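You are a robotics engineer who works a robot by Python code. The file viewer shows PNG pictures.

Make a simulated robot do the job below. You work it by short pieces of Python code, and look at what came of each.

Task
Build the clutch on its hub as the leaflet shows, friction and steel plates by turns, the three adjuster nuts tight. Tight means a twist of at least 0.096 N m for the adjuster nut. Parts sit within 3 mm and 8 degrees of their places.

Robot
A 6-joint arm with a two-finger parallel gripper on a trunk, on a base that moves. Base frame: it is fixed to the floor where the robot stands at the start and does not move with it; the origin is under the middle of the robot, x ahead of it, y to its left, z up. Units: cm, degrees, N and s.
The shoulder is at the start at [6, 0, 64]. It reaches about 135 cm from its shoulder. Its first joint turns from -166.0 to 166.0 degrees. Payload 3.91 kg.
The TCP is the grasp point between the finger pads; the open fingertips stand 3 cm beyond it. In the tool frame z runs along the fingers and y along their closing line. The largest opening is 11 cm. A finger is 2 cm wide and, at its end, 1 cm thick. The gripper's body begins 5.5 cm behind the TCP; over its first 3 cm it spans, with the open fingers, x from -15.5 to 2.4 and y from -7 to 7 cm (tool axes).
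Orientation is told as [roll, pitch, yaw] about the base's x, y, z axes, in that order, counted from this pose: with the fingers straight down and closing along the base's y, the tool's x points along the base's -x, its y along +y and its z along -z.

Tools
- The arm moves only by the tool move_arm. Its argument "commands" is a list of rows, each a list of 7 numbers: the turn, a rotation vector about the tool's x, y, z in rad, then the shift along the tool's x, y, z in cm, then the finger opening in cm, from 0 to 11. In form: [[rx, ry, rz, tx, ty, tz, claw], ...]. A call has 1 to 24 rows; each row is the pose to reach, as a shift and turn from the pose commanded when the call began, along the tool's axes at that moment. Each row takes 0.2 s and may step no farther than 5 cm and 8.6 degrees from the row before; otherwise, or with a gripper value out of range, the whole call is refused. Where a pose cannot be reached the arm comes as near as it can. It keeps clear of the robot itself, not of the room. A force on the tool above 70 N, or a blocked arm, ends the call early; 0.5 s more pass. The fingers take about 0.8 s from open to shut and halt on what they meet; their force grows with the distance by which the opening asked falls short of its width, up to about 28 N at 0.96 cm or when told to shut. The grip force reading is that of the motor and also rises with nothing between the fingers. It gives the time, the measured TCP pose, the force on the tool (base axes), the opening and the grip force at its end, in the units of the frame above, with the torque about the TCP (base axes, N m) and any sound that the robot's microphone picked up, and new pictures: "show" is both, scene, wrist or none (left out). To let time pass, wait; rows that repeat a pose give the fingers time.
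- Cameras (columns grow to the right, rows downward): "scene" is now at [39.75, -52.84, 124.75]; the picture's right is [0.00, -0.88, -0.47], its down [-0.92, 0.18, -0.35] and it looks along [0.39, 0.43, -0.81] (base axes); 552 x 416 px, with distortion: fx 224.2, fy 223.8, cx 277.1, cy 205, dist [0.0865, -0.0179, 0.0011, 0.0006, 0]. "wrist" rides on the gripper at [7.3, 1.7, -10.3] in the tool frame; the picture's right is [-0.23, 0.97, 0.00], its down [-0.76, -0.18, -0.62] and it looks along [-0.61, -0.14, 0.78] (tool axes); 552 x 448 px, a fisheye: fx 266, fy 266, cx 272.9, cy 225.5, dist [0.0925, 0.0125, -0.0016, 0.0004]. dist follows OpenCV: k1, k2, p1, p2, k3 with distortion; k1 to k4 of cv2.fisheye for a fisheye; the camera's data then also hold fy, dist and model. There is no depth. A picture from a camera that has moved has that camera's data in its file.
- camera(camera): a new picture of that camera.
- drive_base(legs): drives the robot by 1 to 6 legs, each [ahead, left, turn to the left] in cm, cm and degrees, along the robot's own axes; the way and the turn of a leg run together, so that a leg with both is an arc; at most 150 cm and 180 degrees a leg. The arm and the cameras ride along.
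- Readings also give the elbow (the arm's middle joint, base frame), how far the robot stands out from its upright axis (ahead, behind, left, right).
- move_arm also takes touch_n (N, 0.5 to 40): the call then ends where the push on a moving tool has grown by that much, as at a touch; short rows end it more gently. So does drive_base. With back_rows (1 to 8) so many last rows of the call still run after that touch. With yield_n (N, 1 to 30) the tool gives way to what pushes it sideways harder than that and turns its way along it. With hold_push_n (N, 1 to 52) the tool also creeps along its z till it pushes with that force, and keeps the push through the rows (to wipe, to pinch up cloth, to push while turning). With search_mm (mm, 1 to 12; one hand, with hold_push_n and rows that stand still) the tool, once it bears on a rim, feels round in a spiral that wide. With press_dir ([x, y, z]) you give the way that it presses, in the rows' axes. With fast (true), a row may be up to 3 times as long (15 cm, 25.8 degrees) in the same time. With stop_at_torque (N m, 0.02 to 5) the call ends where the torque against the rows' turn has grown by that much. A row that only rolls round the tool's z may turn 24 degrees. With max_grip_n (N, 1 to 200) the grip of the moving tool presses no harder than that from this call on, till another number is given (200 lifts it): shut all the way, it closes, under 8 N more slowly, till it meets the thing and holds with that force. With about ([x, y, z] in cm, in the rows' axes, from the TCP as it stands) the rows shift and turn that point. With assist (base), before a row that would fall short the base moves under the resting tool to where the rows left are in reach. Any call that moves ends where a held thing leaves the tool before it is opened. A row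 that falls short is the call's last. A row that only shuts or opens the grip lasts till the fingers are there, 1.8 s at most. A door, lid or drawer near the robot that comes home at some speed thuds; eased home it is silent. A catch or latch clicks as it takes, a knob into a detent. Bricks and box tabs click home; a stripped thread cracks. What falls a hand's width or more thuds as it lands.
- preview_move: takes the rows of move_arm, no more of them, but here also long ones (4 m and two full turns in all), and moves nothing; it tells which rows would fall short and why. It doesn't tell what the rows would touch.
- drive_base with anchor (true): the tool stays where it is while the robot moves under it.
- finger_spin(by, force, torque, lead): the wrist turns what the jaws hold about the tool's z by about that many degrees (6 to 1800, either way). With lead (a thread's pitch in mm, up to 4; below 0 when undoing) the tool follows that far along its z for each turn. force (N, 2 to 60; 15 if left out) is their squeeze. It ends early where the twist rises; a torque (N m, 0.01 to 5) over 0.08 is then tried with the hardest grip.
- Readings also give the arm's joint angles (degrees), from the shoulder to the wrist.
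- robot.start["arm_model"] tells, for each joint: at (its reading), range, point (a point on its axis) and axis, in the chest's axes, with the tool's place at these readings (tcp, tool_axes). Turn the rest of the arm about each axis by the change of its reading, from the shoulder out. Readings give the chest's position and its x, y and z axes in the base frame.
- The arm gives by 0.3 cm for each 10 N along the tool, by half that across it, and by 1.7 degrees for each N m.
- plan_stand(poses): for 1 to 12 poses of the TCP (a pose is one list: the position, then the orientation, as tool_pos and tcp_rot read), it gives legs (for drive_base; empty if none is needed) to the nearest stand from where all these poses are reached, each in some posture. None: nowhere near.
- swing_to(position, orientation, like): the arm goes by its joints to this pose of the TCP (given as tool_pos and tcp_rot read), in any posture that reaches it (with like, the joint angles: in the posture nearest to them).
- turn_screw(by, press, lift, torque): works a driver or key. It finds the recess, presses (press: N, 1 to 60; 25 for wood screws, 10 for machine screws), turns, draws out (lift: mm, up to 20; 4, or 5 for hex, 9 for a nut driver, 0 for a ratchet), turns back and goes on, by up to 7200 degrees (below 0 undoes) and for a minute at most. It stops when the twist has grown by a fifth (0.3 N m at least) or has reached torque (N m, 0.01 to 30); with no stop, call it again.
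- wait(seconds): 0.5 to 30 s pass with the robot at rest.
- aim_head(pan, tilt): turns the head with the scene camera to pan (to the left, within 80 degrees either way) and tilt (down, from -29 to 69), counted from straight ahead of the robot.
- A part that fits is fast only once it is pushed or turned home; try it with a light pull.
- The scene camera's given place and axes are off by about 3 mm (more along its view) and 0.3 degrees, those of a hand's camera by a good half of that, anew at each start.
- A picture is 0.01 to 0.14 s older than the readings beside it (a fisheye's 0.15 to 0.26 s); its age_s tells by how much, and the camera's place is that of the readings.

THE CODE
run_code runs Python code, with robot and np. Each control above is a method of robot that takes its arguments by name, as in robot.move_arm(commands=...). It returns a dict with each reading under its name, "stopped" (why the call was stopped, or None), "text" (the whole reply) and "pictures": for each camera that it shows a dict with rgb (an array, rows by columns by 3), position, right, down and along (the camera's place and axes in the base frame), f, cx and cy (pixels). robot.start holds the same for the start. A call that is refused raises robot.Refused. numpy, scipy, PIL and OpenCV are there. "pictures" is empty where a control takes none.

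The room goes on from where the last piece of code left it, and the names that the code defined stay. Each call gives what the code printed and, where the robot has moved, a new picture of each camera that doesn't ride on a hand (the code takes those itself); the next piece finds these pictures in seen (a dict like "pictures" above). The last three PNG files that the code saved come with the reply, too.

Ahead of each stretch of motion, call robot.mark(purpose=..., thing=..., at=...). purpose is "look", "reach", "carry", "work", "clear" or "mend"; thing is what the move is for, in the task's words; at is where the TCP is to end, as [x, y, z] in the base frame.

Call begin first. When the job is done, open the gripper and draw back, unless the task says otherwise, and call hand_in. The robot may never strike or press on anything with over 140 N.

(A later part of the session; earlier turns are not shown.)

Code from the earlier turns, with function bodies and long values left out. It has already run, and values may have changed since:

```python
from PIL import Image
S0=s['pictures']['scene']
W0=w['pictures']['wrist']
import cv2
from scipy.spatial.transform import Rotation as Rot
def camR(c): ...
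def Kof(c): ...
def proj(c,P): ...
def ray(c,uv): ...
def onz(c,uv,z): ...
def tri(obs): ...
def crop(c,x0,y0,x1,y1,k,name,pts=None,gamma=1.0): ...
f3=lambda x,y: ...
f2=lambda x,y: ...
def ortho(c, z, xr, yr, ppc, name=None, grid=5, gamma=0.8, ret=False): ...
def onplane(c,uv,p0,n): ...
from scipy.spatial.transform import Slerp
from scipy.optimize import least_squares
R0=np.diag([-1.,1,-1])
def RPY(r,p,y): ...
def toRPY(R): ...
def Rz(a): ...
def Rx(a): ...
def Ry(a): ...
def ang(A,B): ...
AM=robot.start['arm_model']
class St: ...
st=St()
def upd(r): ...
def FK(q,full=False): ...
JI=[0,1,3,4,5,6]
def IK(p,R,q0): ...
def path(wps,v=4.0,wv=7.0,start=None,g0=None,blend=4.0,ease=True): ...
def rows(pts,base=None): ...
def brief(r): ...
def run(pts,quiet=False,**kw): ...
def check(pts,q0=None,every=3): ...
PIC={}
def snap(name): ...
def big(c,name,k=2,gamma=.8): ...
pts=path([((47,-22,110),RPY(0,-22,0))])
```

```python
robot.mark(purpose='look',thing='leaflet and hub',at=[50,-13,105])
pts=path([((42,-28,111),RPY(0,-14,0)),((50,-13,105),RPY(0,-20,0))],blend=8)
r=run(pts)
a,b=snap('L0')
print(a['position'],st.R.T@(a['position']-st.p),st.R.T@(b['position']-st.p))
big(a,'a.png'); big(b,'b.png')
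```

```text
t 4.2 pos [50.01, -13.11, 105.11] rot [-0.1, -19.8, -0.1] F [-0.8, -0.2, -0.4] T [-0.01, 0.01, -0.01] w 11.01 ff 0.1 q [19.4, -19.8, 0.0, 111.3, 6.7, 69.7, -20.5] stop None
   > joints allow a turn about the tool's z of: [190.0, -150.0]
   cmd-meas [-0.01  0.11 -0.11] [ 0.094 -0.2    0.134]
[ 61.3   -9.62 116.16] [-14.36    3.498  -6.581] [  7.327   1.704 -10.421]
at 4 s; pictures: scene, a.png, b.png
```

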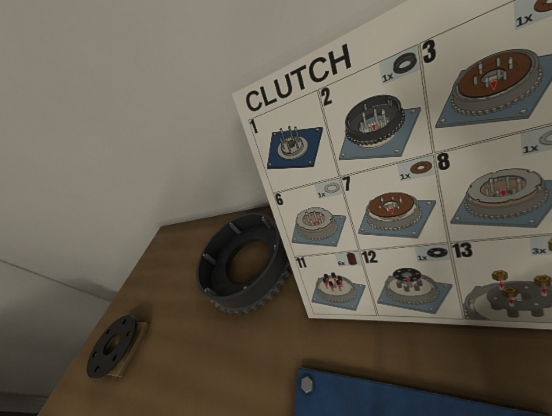

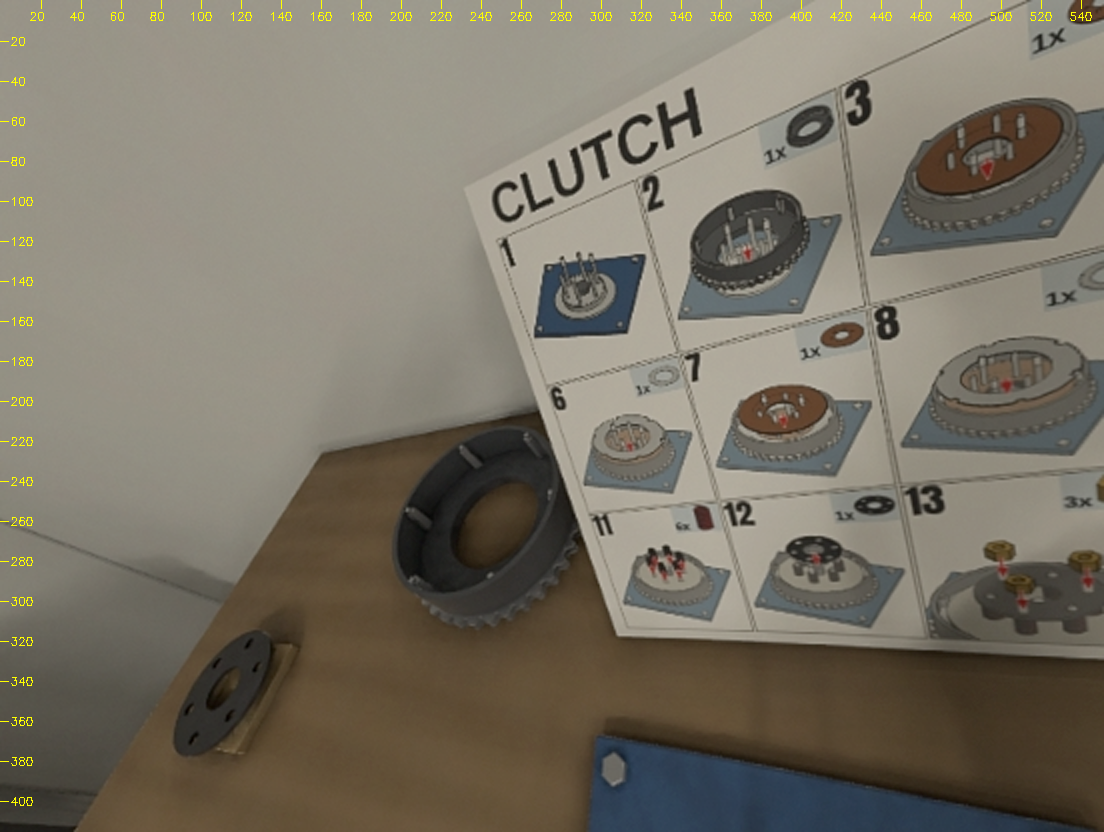

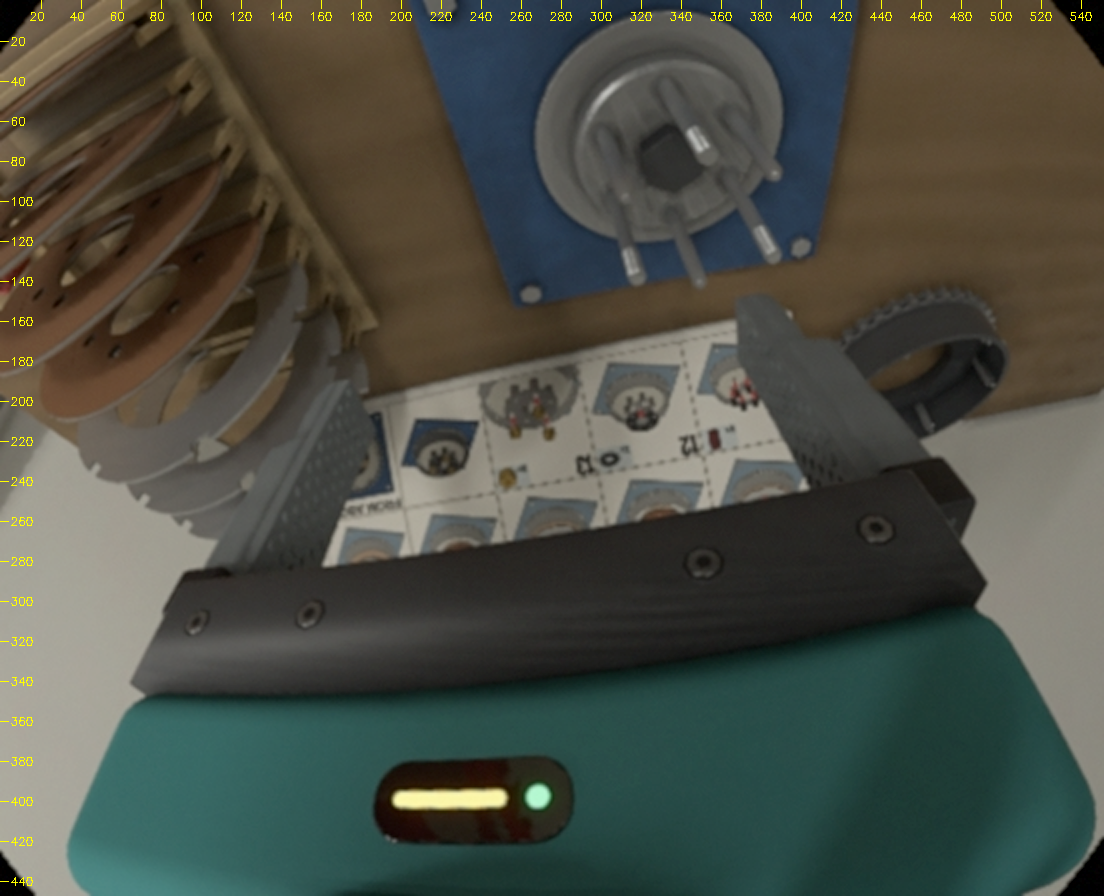

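```python
robot.mark(purpose='look',thing='leaflet',at=[50,-13,105])
r=robot.aim_head(pan=-18,tilt=-29); upd(r); brief(r); print(r['head pan, tilt'])
a,b=snap('L1')
print(a['position'],st.R.T@(a['position']-st.p),st.R.T@(b['position']-st.p))
big(a,'a.png',k=3)
```

```text
t 5.8 pos [50.0, -12.92, 105.19] rot [-0.1, -19.8, -0.1] F [-0.6, 0.9, 1.0] T [0.02, 0.01, 0.01] w 11.01 ff 0.0 q [19.3, -19.8, 0.0, 111.3, 6.7, 69.7, -20.4] stop None
[-17.9, -28.7]
[ 61.9  -15.06 116.48] [-15.024  -2.131  -6.587] [  7.326   1.764 -10.219]
at 6 s; pictures: scene, a.png
```

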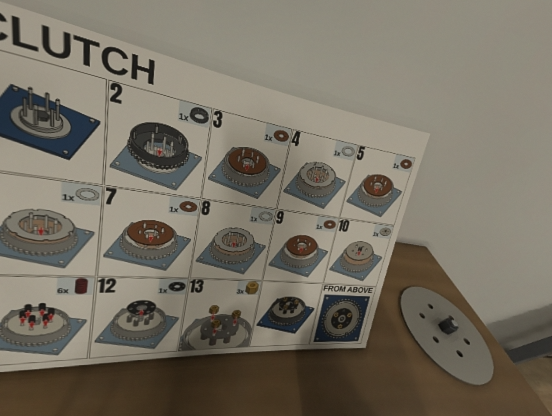

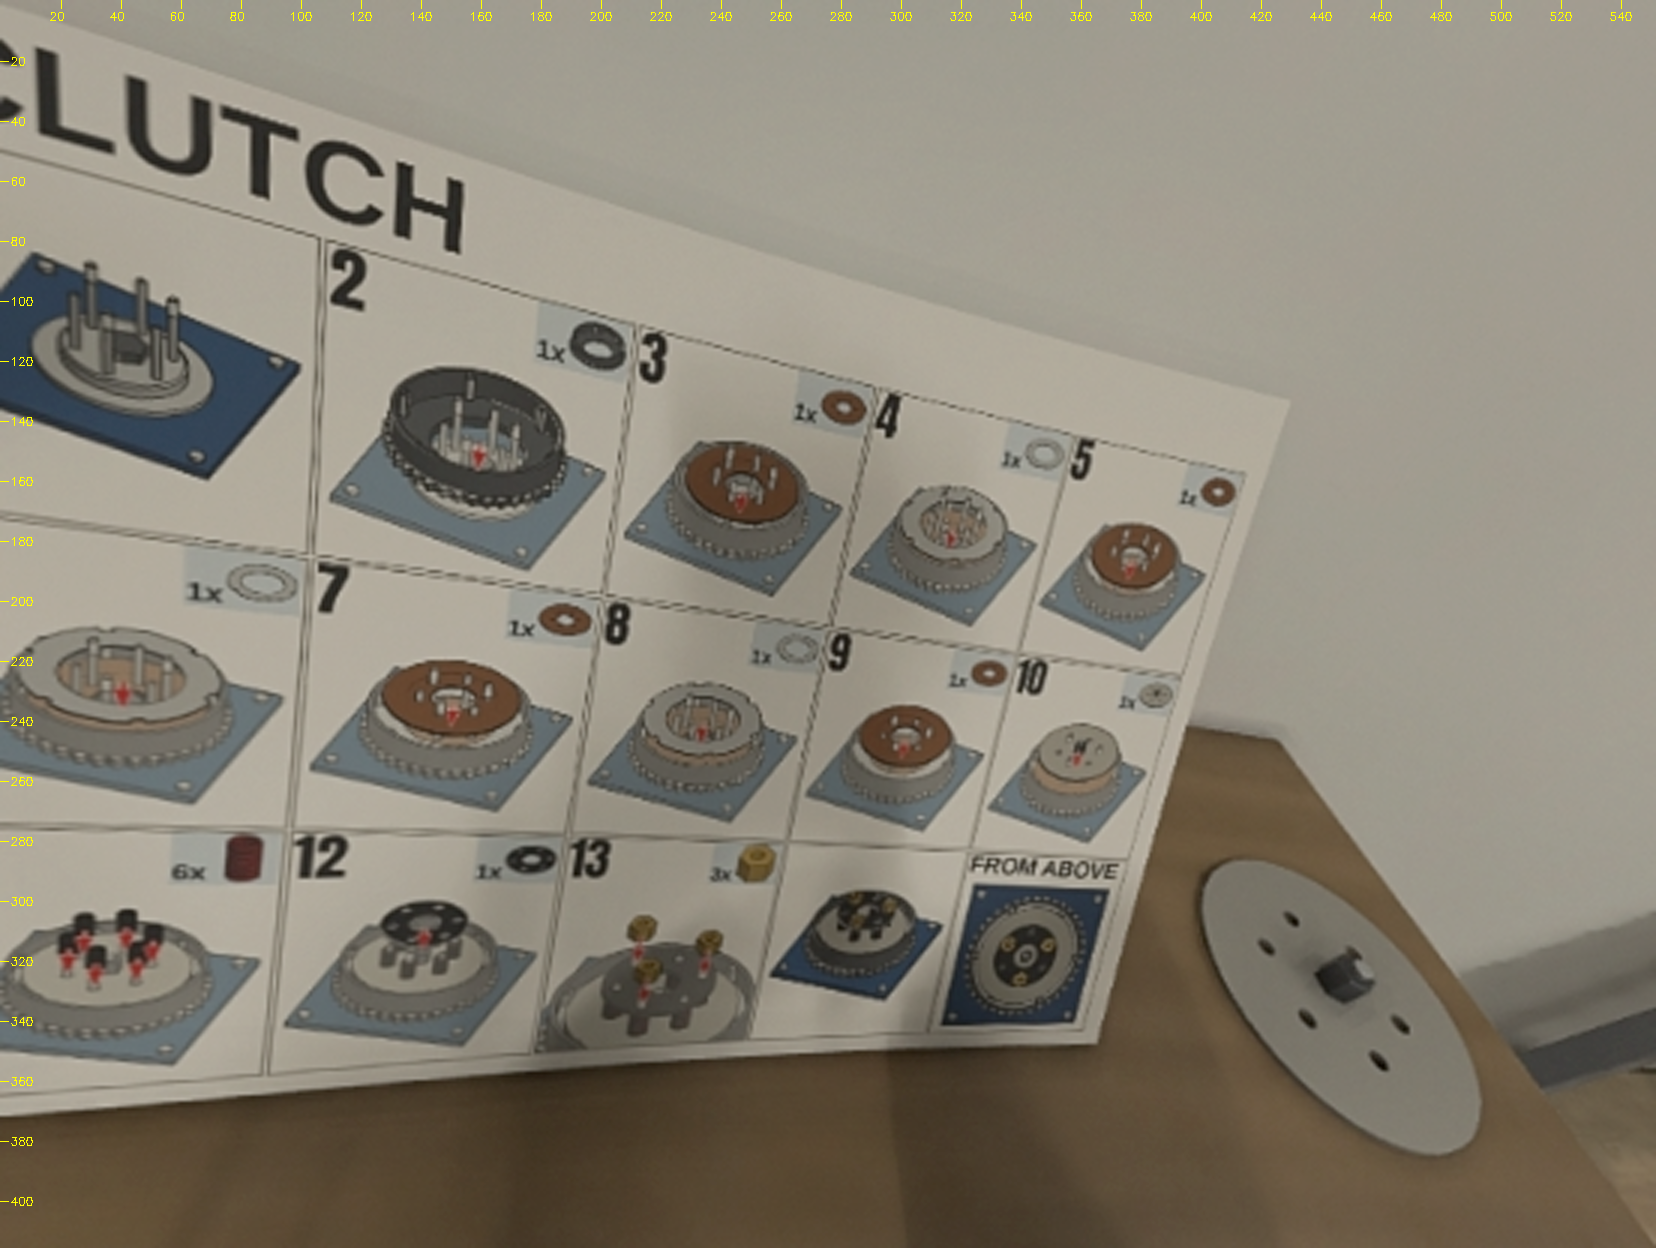

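```python
robot.mark(purpose='look',thing='hub',at=[50,-13,105])
r=robot.aim_head(pan=0,tilt=40); upd(r); brief(r); print(r['head pan, tilt'], r['stands out'])
a,b=snap('L2')
print(a['position'],st.R.T@(a['position']-st.p),st.R.T@(b['position']-st.p)); print(st.R.T@camR(a))
big(a,'a.png',k=3)
```

```text
t 7.5 pos [50.0, -12.92, 105.19] rot [-0.1, -19.8, -0.1] F [0.0, -0.6, 0.1] T [0.0, 0.01, -0.01] w 11.01 ff 0.0 q [19.3, -19.8, 0.0, 111.3, 6.7, 69.7, -20.4] stop None
   > cut short: leg 1
[-2.8, 29.7] [57.2, 30.5, 30.5, 30.5]
[ 54.53 -13.42 110.97] [-6.221 -0.499 -3.903] [  7.326   1.764 -10.219]
[[ 0.001  0.869  0.495]
 [-0.999  0.025 -0.042]
 [-0.049 -0.494  0.868]]
at 7 s; pictures: scene, a.png
```

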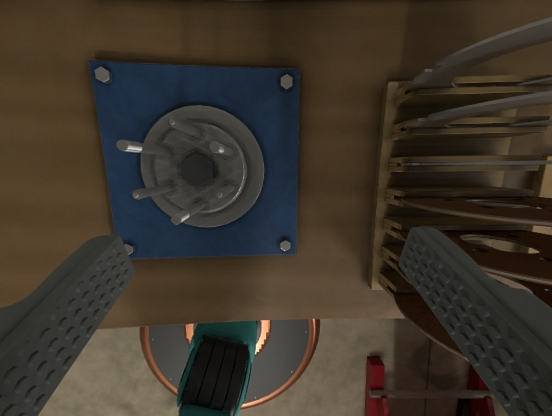

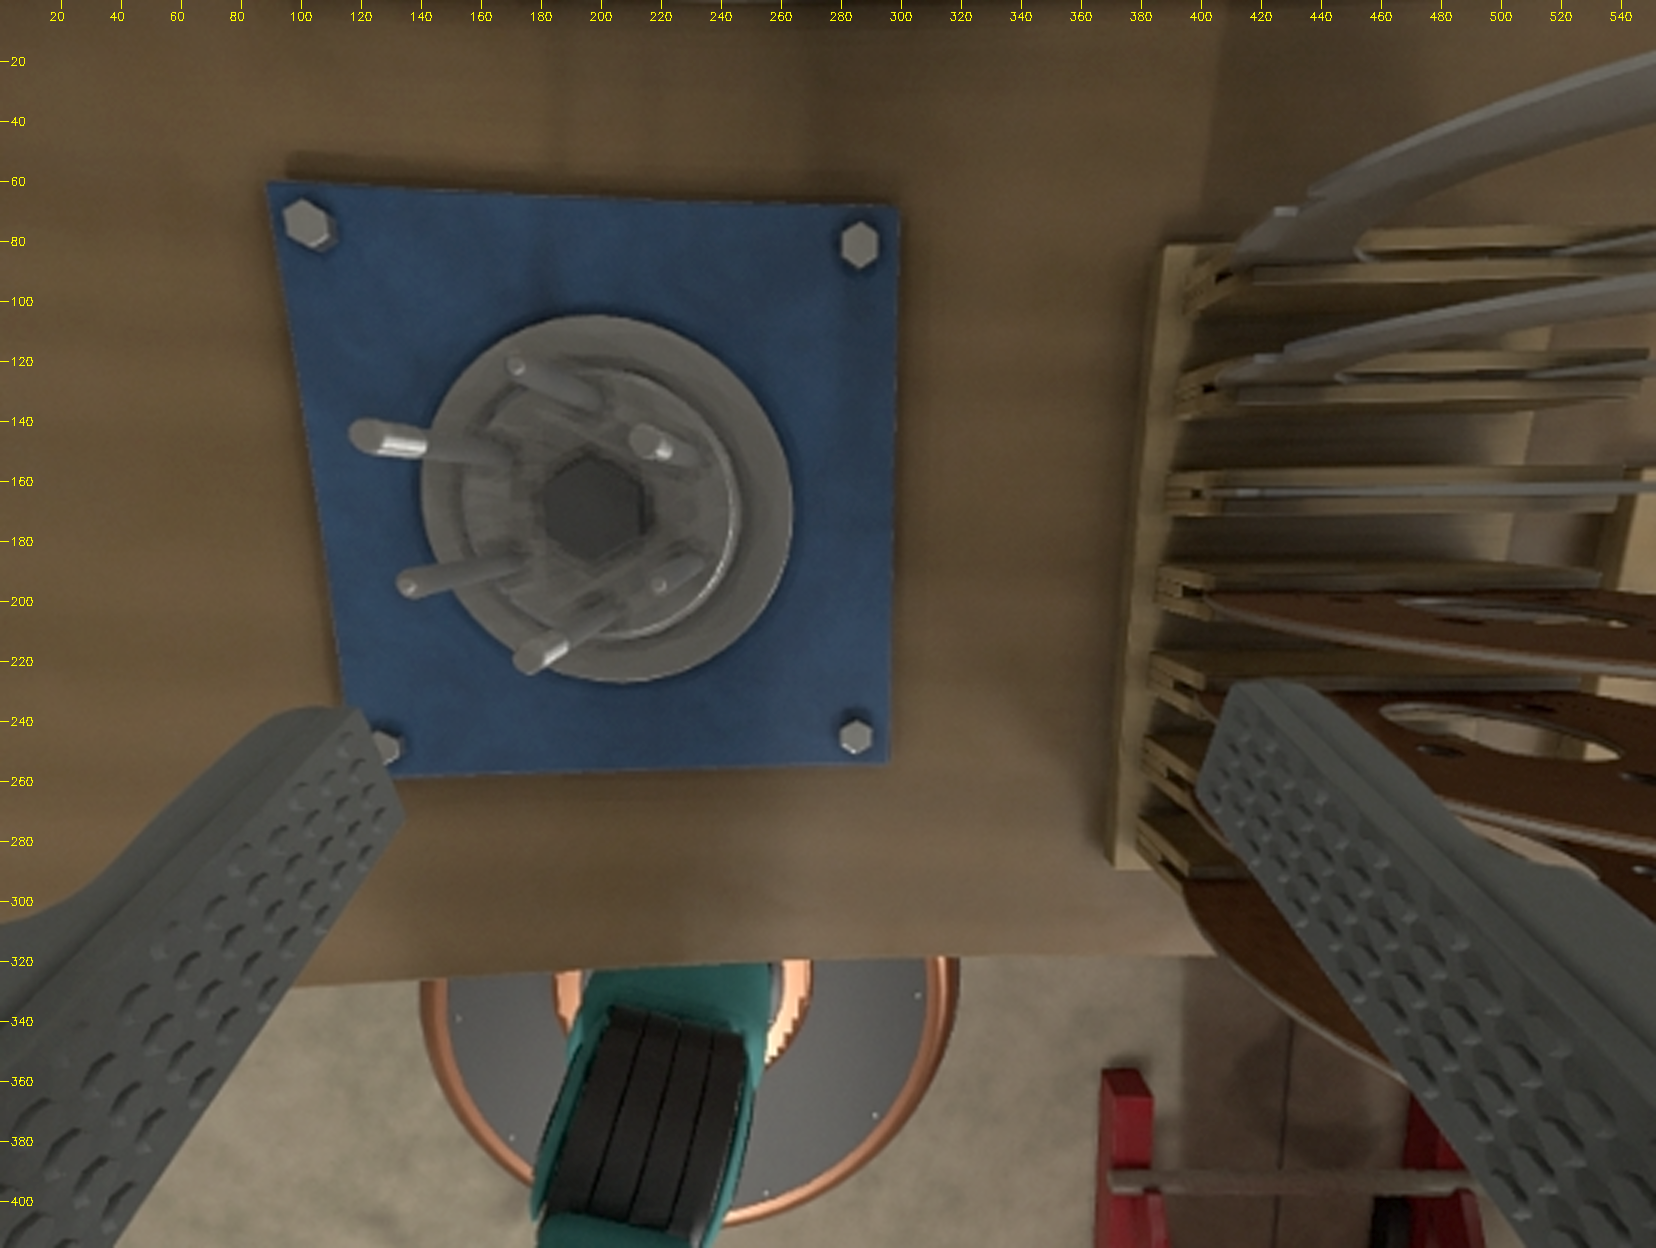

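```python
robot.mark(purpose='look',thing='hub',at=[50,-13,105])
r=robot.aim_head(pan=0,tilt=23); upd(r); brief(r); print(r['head pan, tilt'], r['stands out'])
a,b=snap('L3')
print(a['position'],st.R.T@(a['position']-st.p),st.R.T@(b['position']-st.p)); print(st.R.T@camR(a))
crop(a,80,70,310,300,5,'a.png',gamma=.7)
crop(PIC['L0'][0],180,195,310,325,9,'b.png',gamma=.55)
crop(b,250,0,420,160,7,'c.png',gamma=.7)
```

```text
t 8.6 pos [50.0, -12.92, 105.19] rot [-0.1, -19.8, -0.1] F [0.2, 0.1, -0.6] T [-0.04, 0.0, -0.01] w 11.01 ff 0.1 q [19.3, -19.8, 0.0, 111.3, 6.7, 69.7, -20.4] stop None
[0.0, 23.1] [57.4, 30.5, 30.5, 30.5]
[ 55.6  -12.99 111.13] [-7.281 -0.067 -3.692] [  7.326   1.764 -10.219]
[[ 0.001  0.92   0.391]
 [-1.     0.001  0.   ]
 [-0.    -0.391  0.92 ]]
at 9 s; pictures: scene, a.png, b.png, c.png
```

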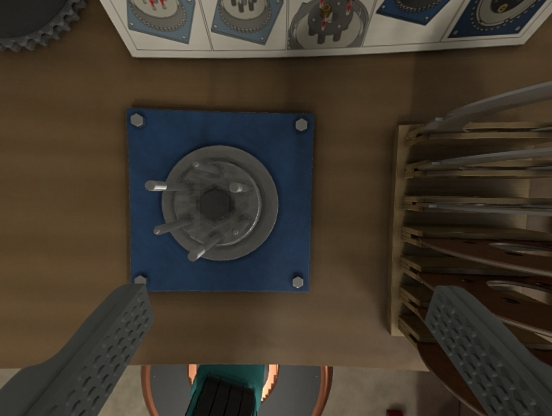

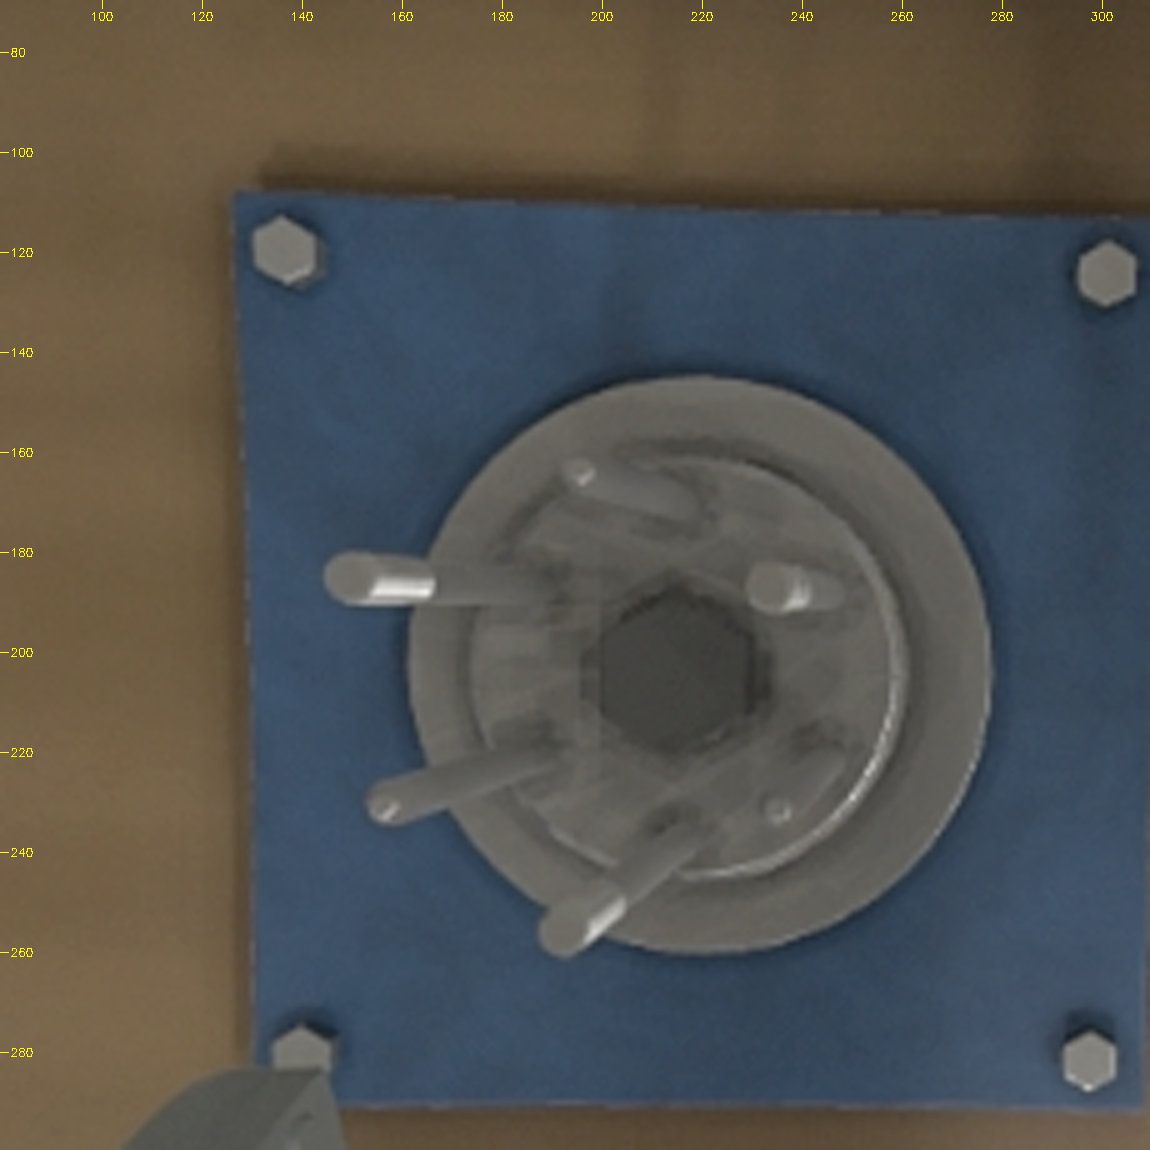

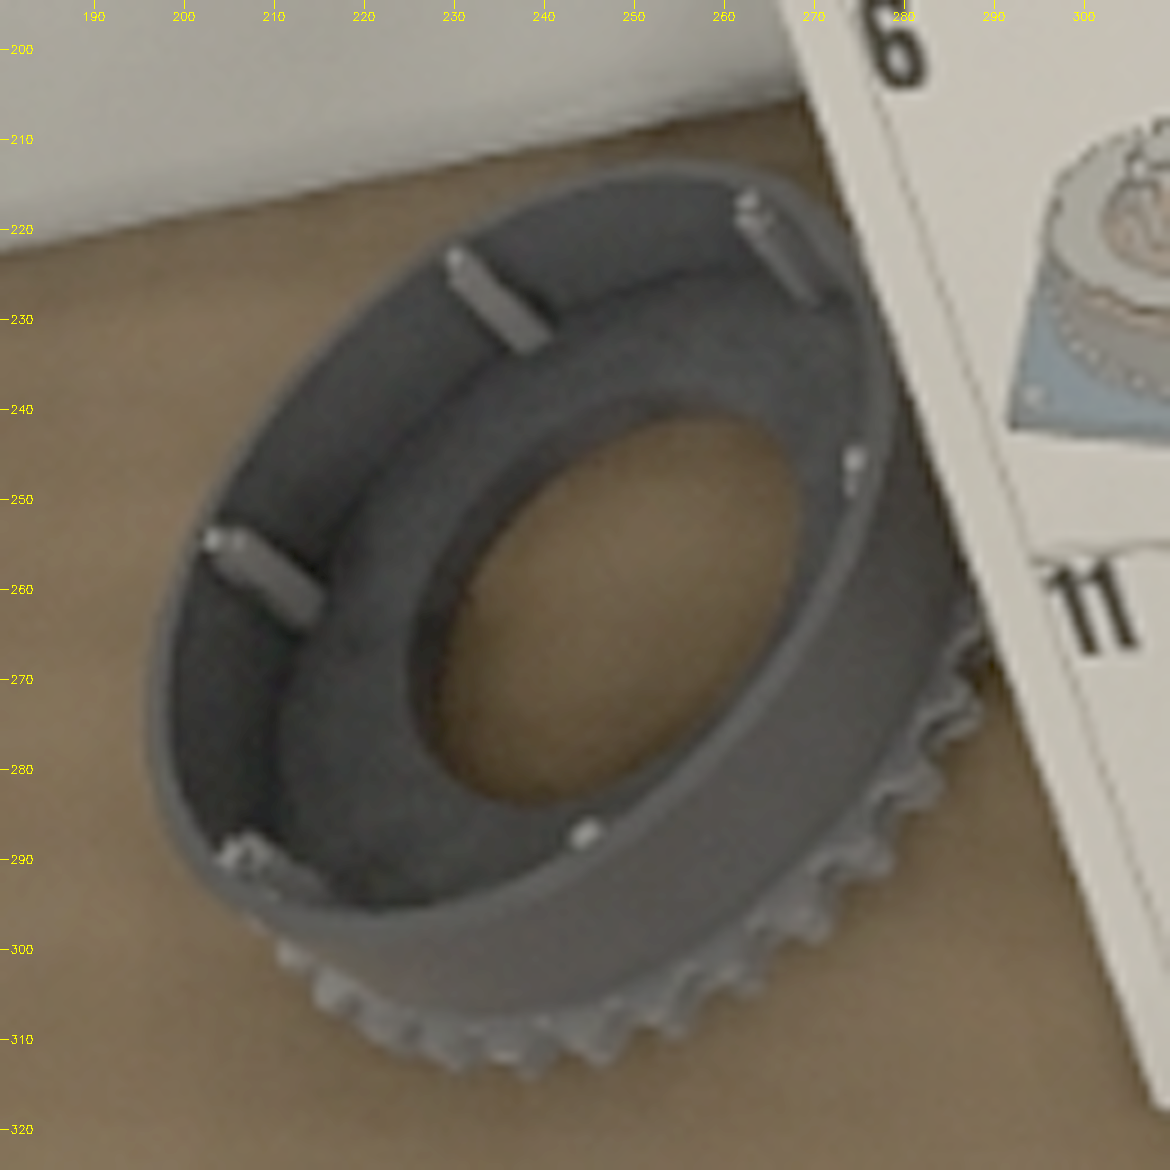

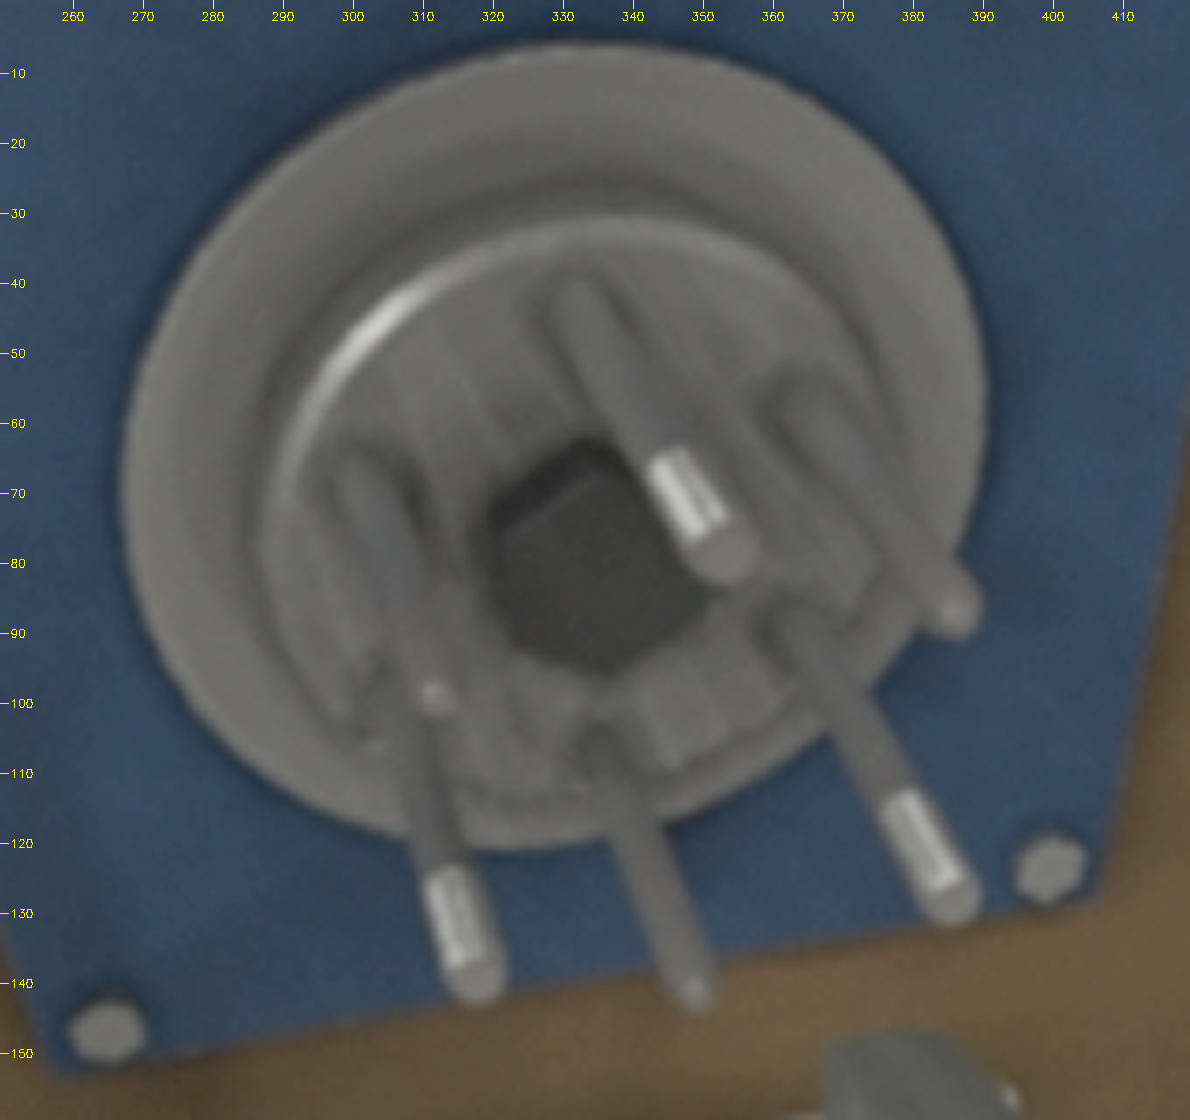

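```python
S3,W3=PIC['L3']; S2=PIC['L2'][0]; SL0=PIC['L0'][0]; SL1=PIC['L1'][0]
c5=lambda x,y:(80+(x+.5)/5-.5,70+(y+.5)/5-.5); c7=lambda x,y:(250+(x+.5)/7-.5,(y+.5)/7-.5)
OB={'t60':[(S3,c5(349,578)),(W3,c7(950,897)),(S2,f3(365,436)),(S0,(151.3,225))],
't180':[(S3,c5(563,932)),(W3,c7(723,549)),(S2,f3(529,659)),(S0,(155,247.3))],
't300':[(S3,c5(771,587)),(W3,c7(476,976)),(S2,f3(646,441)),(S0,(170,221.2))],
's0':[(S3,c5(577,470)),(W3,c7(696,992)),(S2,f3(515,365))],
's120':[(S3,c5(381,806)),(W3,c7(956,611)),(S2,f3(408,586))],
's240':[(S3,c5(778,810)),(W3,c7(432,695)),(S2,f3(659,584))],
'bFL':[(S3,c5(284,249)),(W3,c7(1050,870)),(S2,f3(306,222)),(SL0,f2(612,768))],
'bFR':[(S3,c5(1107,273)),(W3,c7(108,1032)),(S2,f3(860,244))],
'bNR':[(S3,c5(1089,1061)),(S2,f3(856,738)),(S0,(212,274.3)),(W0,(492.7,158))],
'cFL':[(S3,c5(234,191)),(W3,c7(1100,897)),(S2,f3(267,182)),(SL0,f2(596,735))],
'hex':[(S3,c5(676,671)),(W3,c7(600,580)),(S2,f3(591,510))]}
for k,v in OB.items(): print(k,*tri(v))
# leaflet plane
Pbl,_=tri([(SL0,f2(617,636)),(S0,(178.5,190.5)),(S3,(132.5,56.5))]); Ptl,_=tri([(SL0,f2(464,187)),(S0,(90,86))]); Pbr,_=tri([(SL1,f3(1097,1043)),(S0,(307.8,149.5)),(S3,(524,43.5))]); print(Pbl,Ptl,Pbr)
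def rect(c,o,ex,ey,ur,vr,ppc):
    us=np.arange(ur[0],ur[1],1/ppc); vs=np.arange(vr[1],vr[0],-1/ppc); V,U=np.meshgrid(vs,us,indexing='ij')
    P=o+U[...,None]*ex+V[...,None]*ey; uv=proj(c,P.reshape(-1,3)).astype(np.float32).reshape(U.shape+(2,))
    return cv2.remap(c['rgb'],uv[...,0],uv[...,1],cv2.INTER_CUBIC)
ex=(Pbr-Pbl)/np.linalg.norm(Pbr-Pbl); ey=Ptl-Pbl; ey-=ex*(ey@ex); ey/=np.linalg.norm(ey)
A=rect(SL1,Pbl,ex,ey,(0,19),(8,28),55); B=rect(SL1,Pbl,ex,ey,(17,45),(0,10),50)
Image.fromarray(A).save('a.png'); Image.fromarray((255*(B/255.)**.7).astype(np.uint8)).save('b.png')
Image.fromarray(rect(SL0,Pbl,ex,ey,(8,28),(8,28),55)).save('c.png')
```

```text
t60 [56.228 -3.07  93.511] [array([-2.6, -0.9]), array([-3.5,  0. ]), array([-2.8, -1.6]), array([-0.1,  0.9])]
t180 [50.673 -6.197 93.549] [array([-2. , -0.6]), array([-4.6,  0.9]), array([-2.6, -0.9]), array([-0.2,  1. ])]
t300 [56.078 -9.515 93.675] [array([-2. , -0.7]), array([-3.8,  0.8]), array([-2.8, -1.2]), array([0. , 0.8])]
s0 [57.954 -6.251 92.575] [array([-1.6, -0.2]), array([-2.8, -0.5]), array([-2.5, -0.6])]
s120 [52.457 -2.944 92.511] [array([-1.9,  0.2]), array([-3.6, -0.9]), array([-2.9, -0.4])]
s240 [52.366 -9.417 92.656] [array([-1.5, -0.1]), array([-3.2, -0. ]), array([-1.9, -0.2])]
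bFL [63.856  2.989 84.416] [array([-1.8, -0.3]), array([-2.6, -0.7]), array([-2.1, -0.5]), array([-0.2, -0.3])]
bFR [ 63.355 -15.641  84.807] [array([-1.2, -0. ]), array([-2.2,  0.4]), array([-1.5, -0.2])]
bNR [ 45.143 -15.331  85.292] [array([-0.2,  0.2]), array([-0.6, -0.5]), array([-0.7,  1.3]), array([-1.,  1.])]
cFL [65.316  4.456 83.725] [array([-2.2, -0.2]), array([-3.2, -0.9]), array([-2.7, -1. ]), array([-0.5, -0.2])]
hex [54.363 -6.254 87.36 ] [array([-1.9,  0.4]), array([-3. , -0.2]), array([-1.3, -0.8])]
[70.958  3.176 83.841] [ 86.282   3.507 110.213] [ 71.341 -39.25   84.415]
at 9 s; pictures: a.png, b.png, c.png
```

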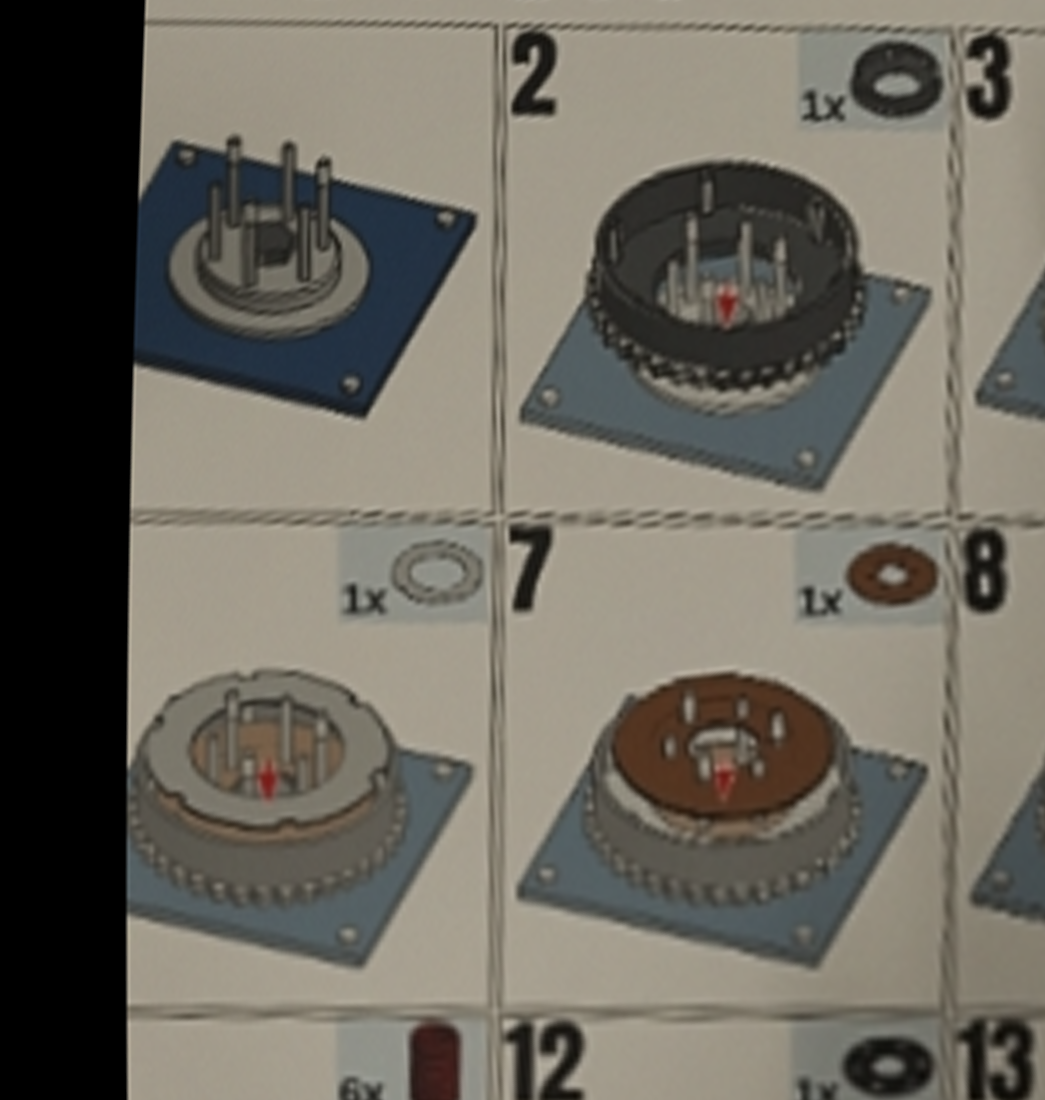

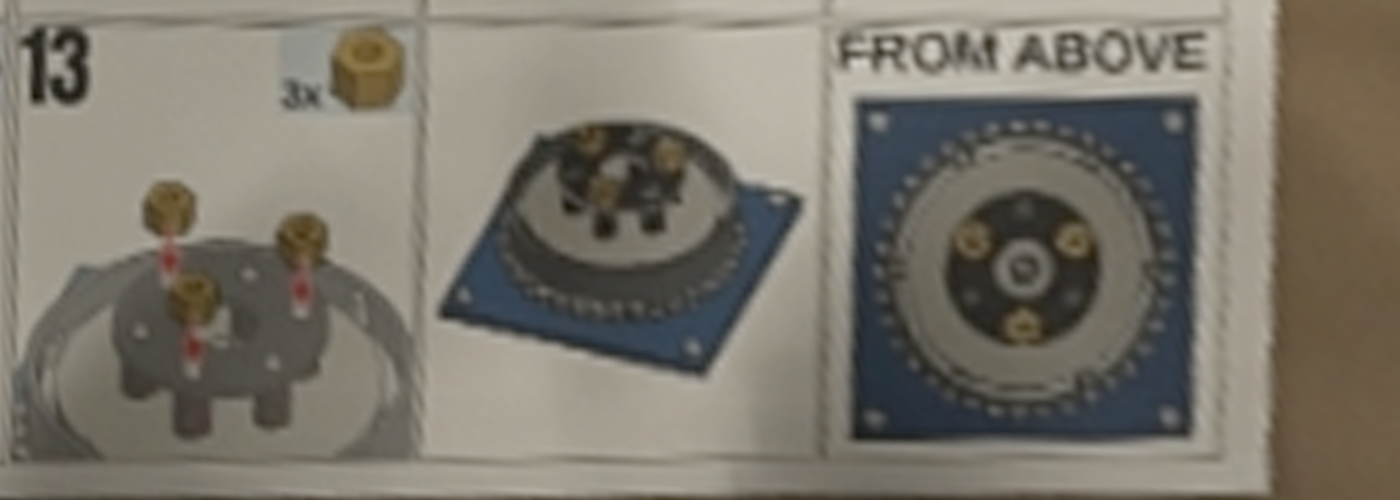

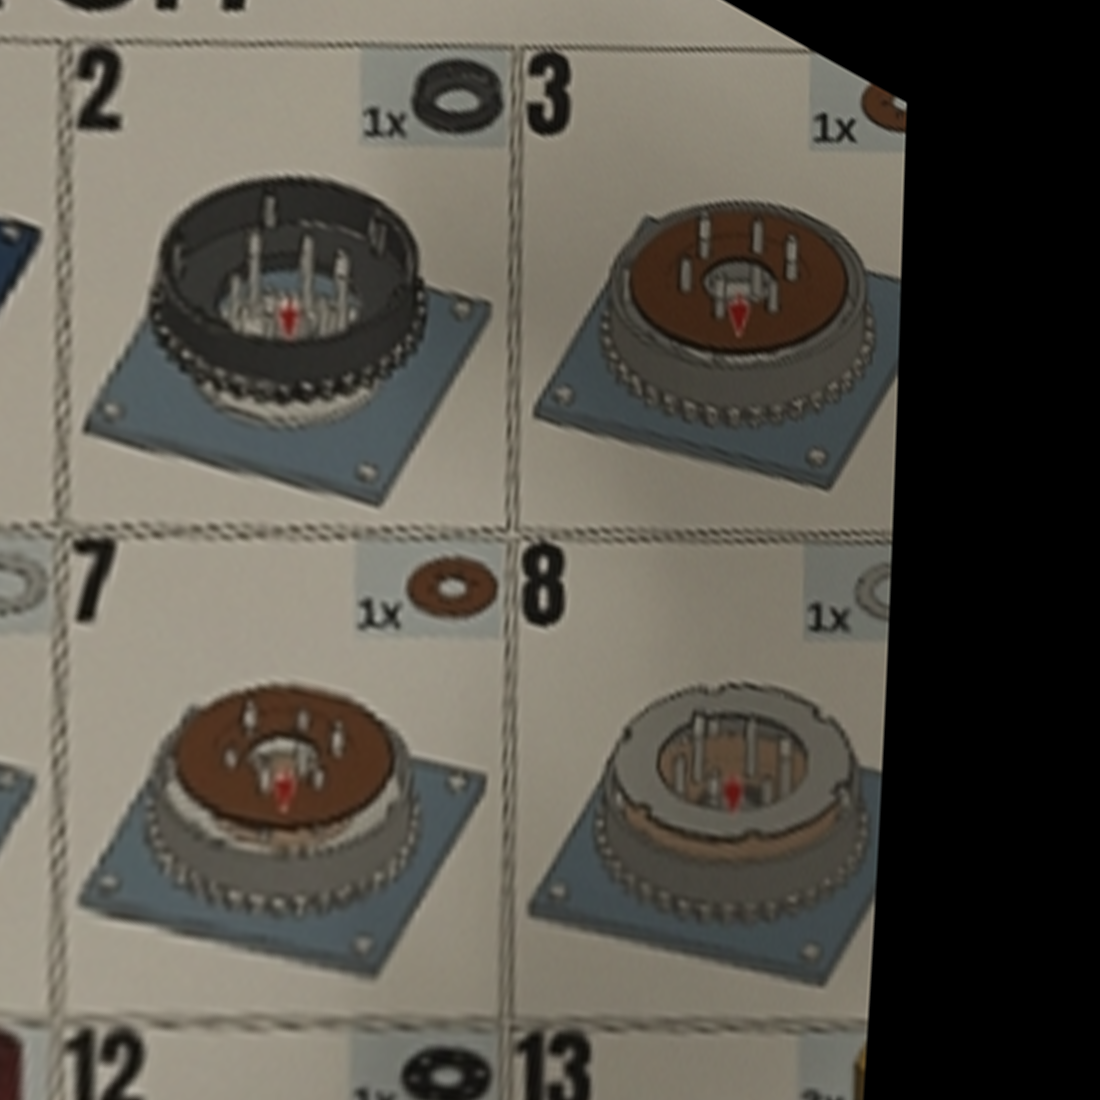

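```python
crop(W3,400,130,520,240,9,'a.png',gamma=.6)
crop(S3,80,270,500,416,3,'b.png',gamma=.6)
crop(W3,130,130,440,290,5,'c.png',gamma=.7)
c9=lambda x,y:(180+(x+.5)/9-.5,195+(y+.5)/9-.5)
pins=[c9(456,257),c9(750,201),c9(856,459),c9(587,833),c9(231,855),c9(214,540)]
for z in (87.5,88,88.5): 
    P=onz(SL0,pins,z); print(z,P.mean(0),np.linalg.norm(P-P.mean(0),axis=1),np.degrees(np.arctan2(*(P-P.mean(0))[:,1::-1].T)))
print(tri([(SL0,pins[5]),(S0,(129,173.5))]),tri([(SL0,pins[4]),(S0,(131.5,189))]),tri([(SL0,pins[0]),(S0,(141.5,153.5))]))
```

```text
87.5 [80.947 16.811 87.5  ] [8.187 8.213 8.148 8.146 8.231 8.182] [  29.839  -30.204  -90.224 -149.849  149.997   89.972]
88 [80.604 16.35  88.   ] [8.045 8.07  8.006 8.004 8.087 8.039] [  29.839  -30.204  -90.224 -149.849  149.997   89.972]
88.5 [80.262 15.888 88.5  ] [7.902 7.926 7.864 7.862 7.944 7.896] [  29.839  -30.204  -90.224 -149.849  149.997   89.972]
(array([80.818, 24.477, 87.889]), [array([ 0.4, -0.6]), array([-0.2,  0.4])]) (array([73.766, 20.293, 87.987]), [array([ 0.9, -1. ]), array([-0.4,  0.5])]) (array([88.026, 20.718, 87.667]), [array([ 0.1, -0.5]), array([0. , 0.3])])
at 9 s; pictures: a.png, b.png, c.png
```

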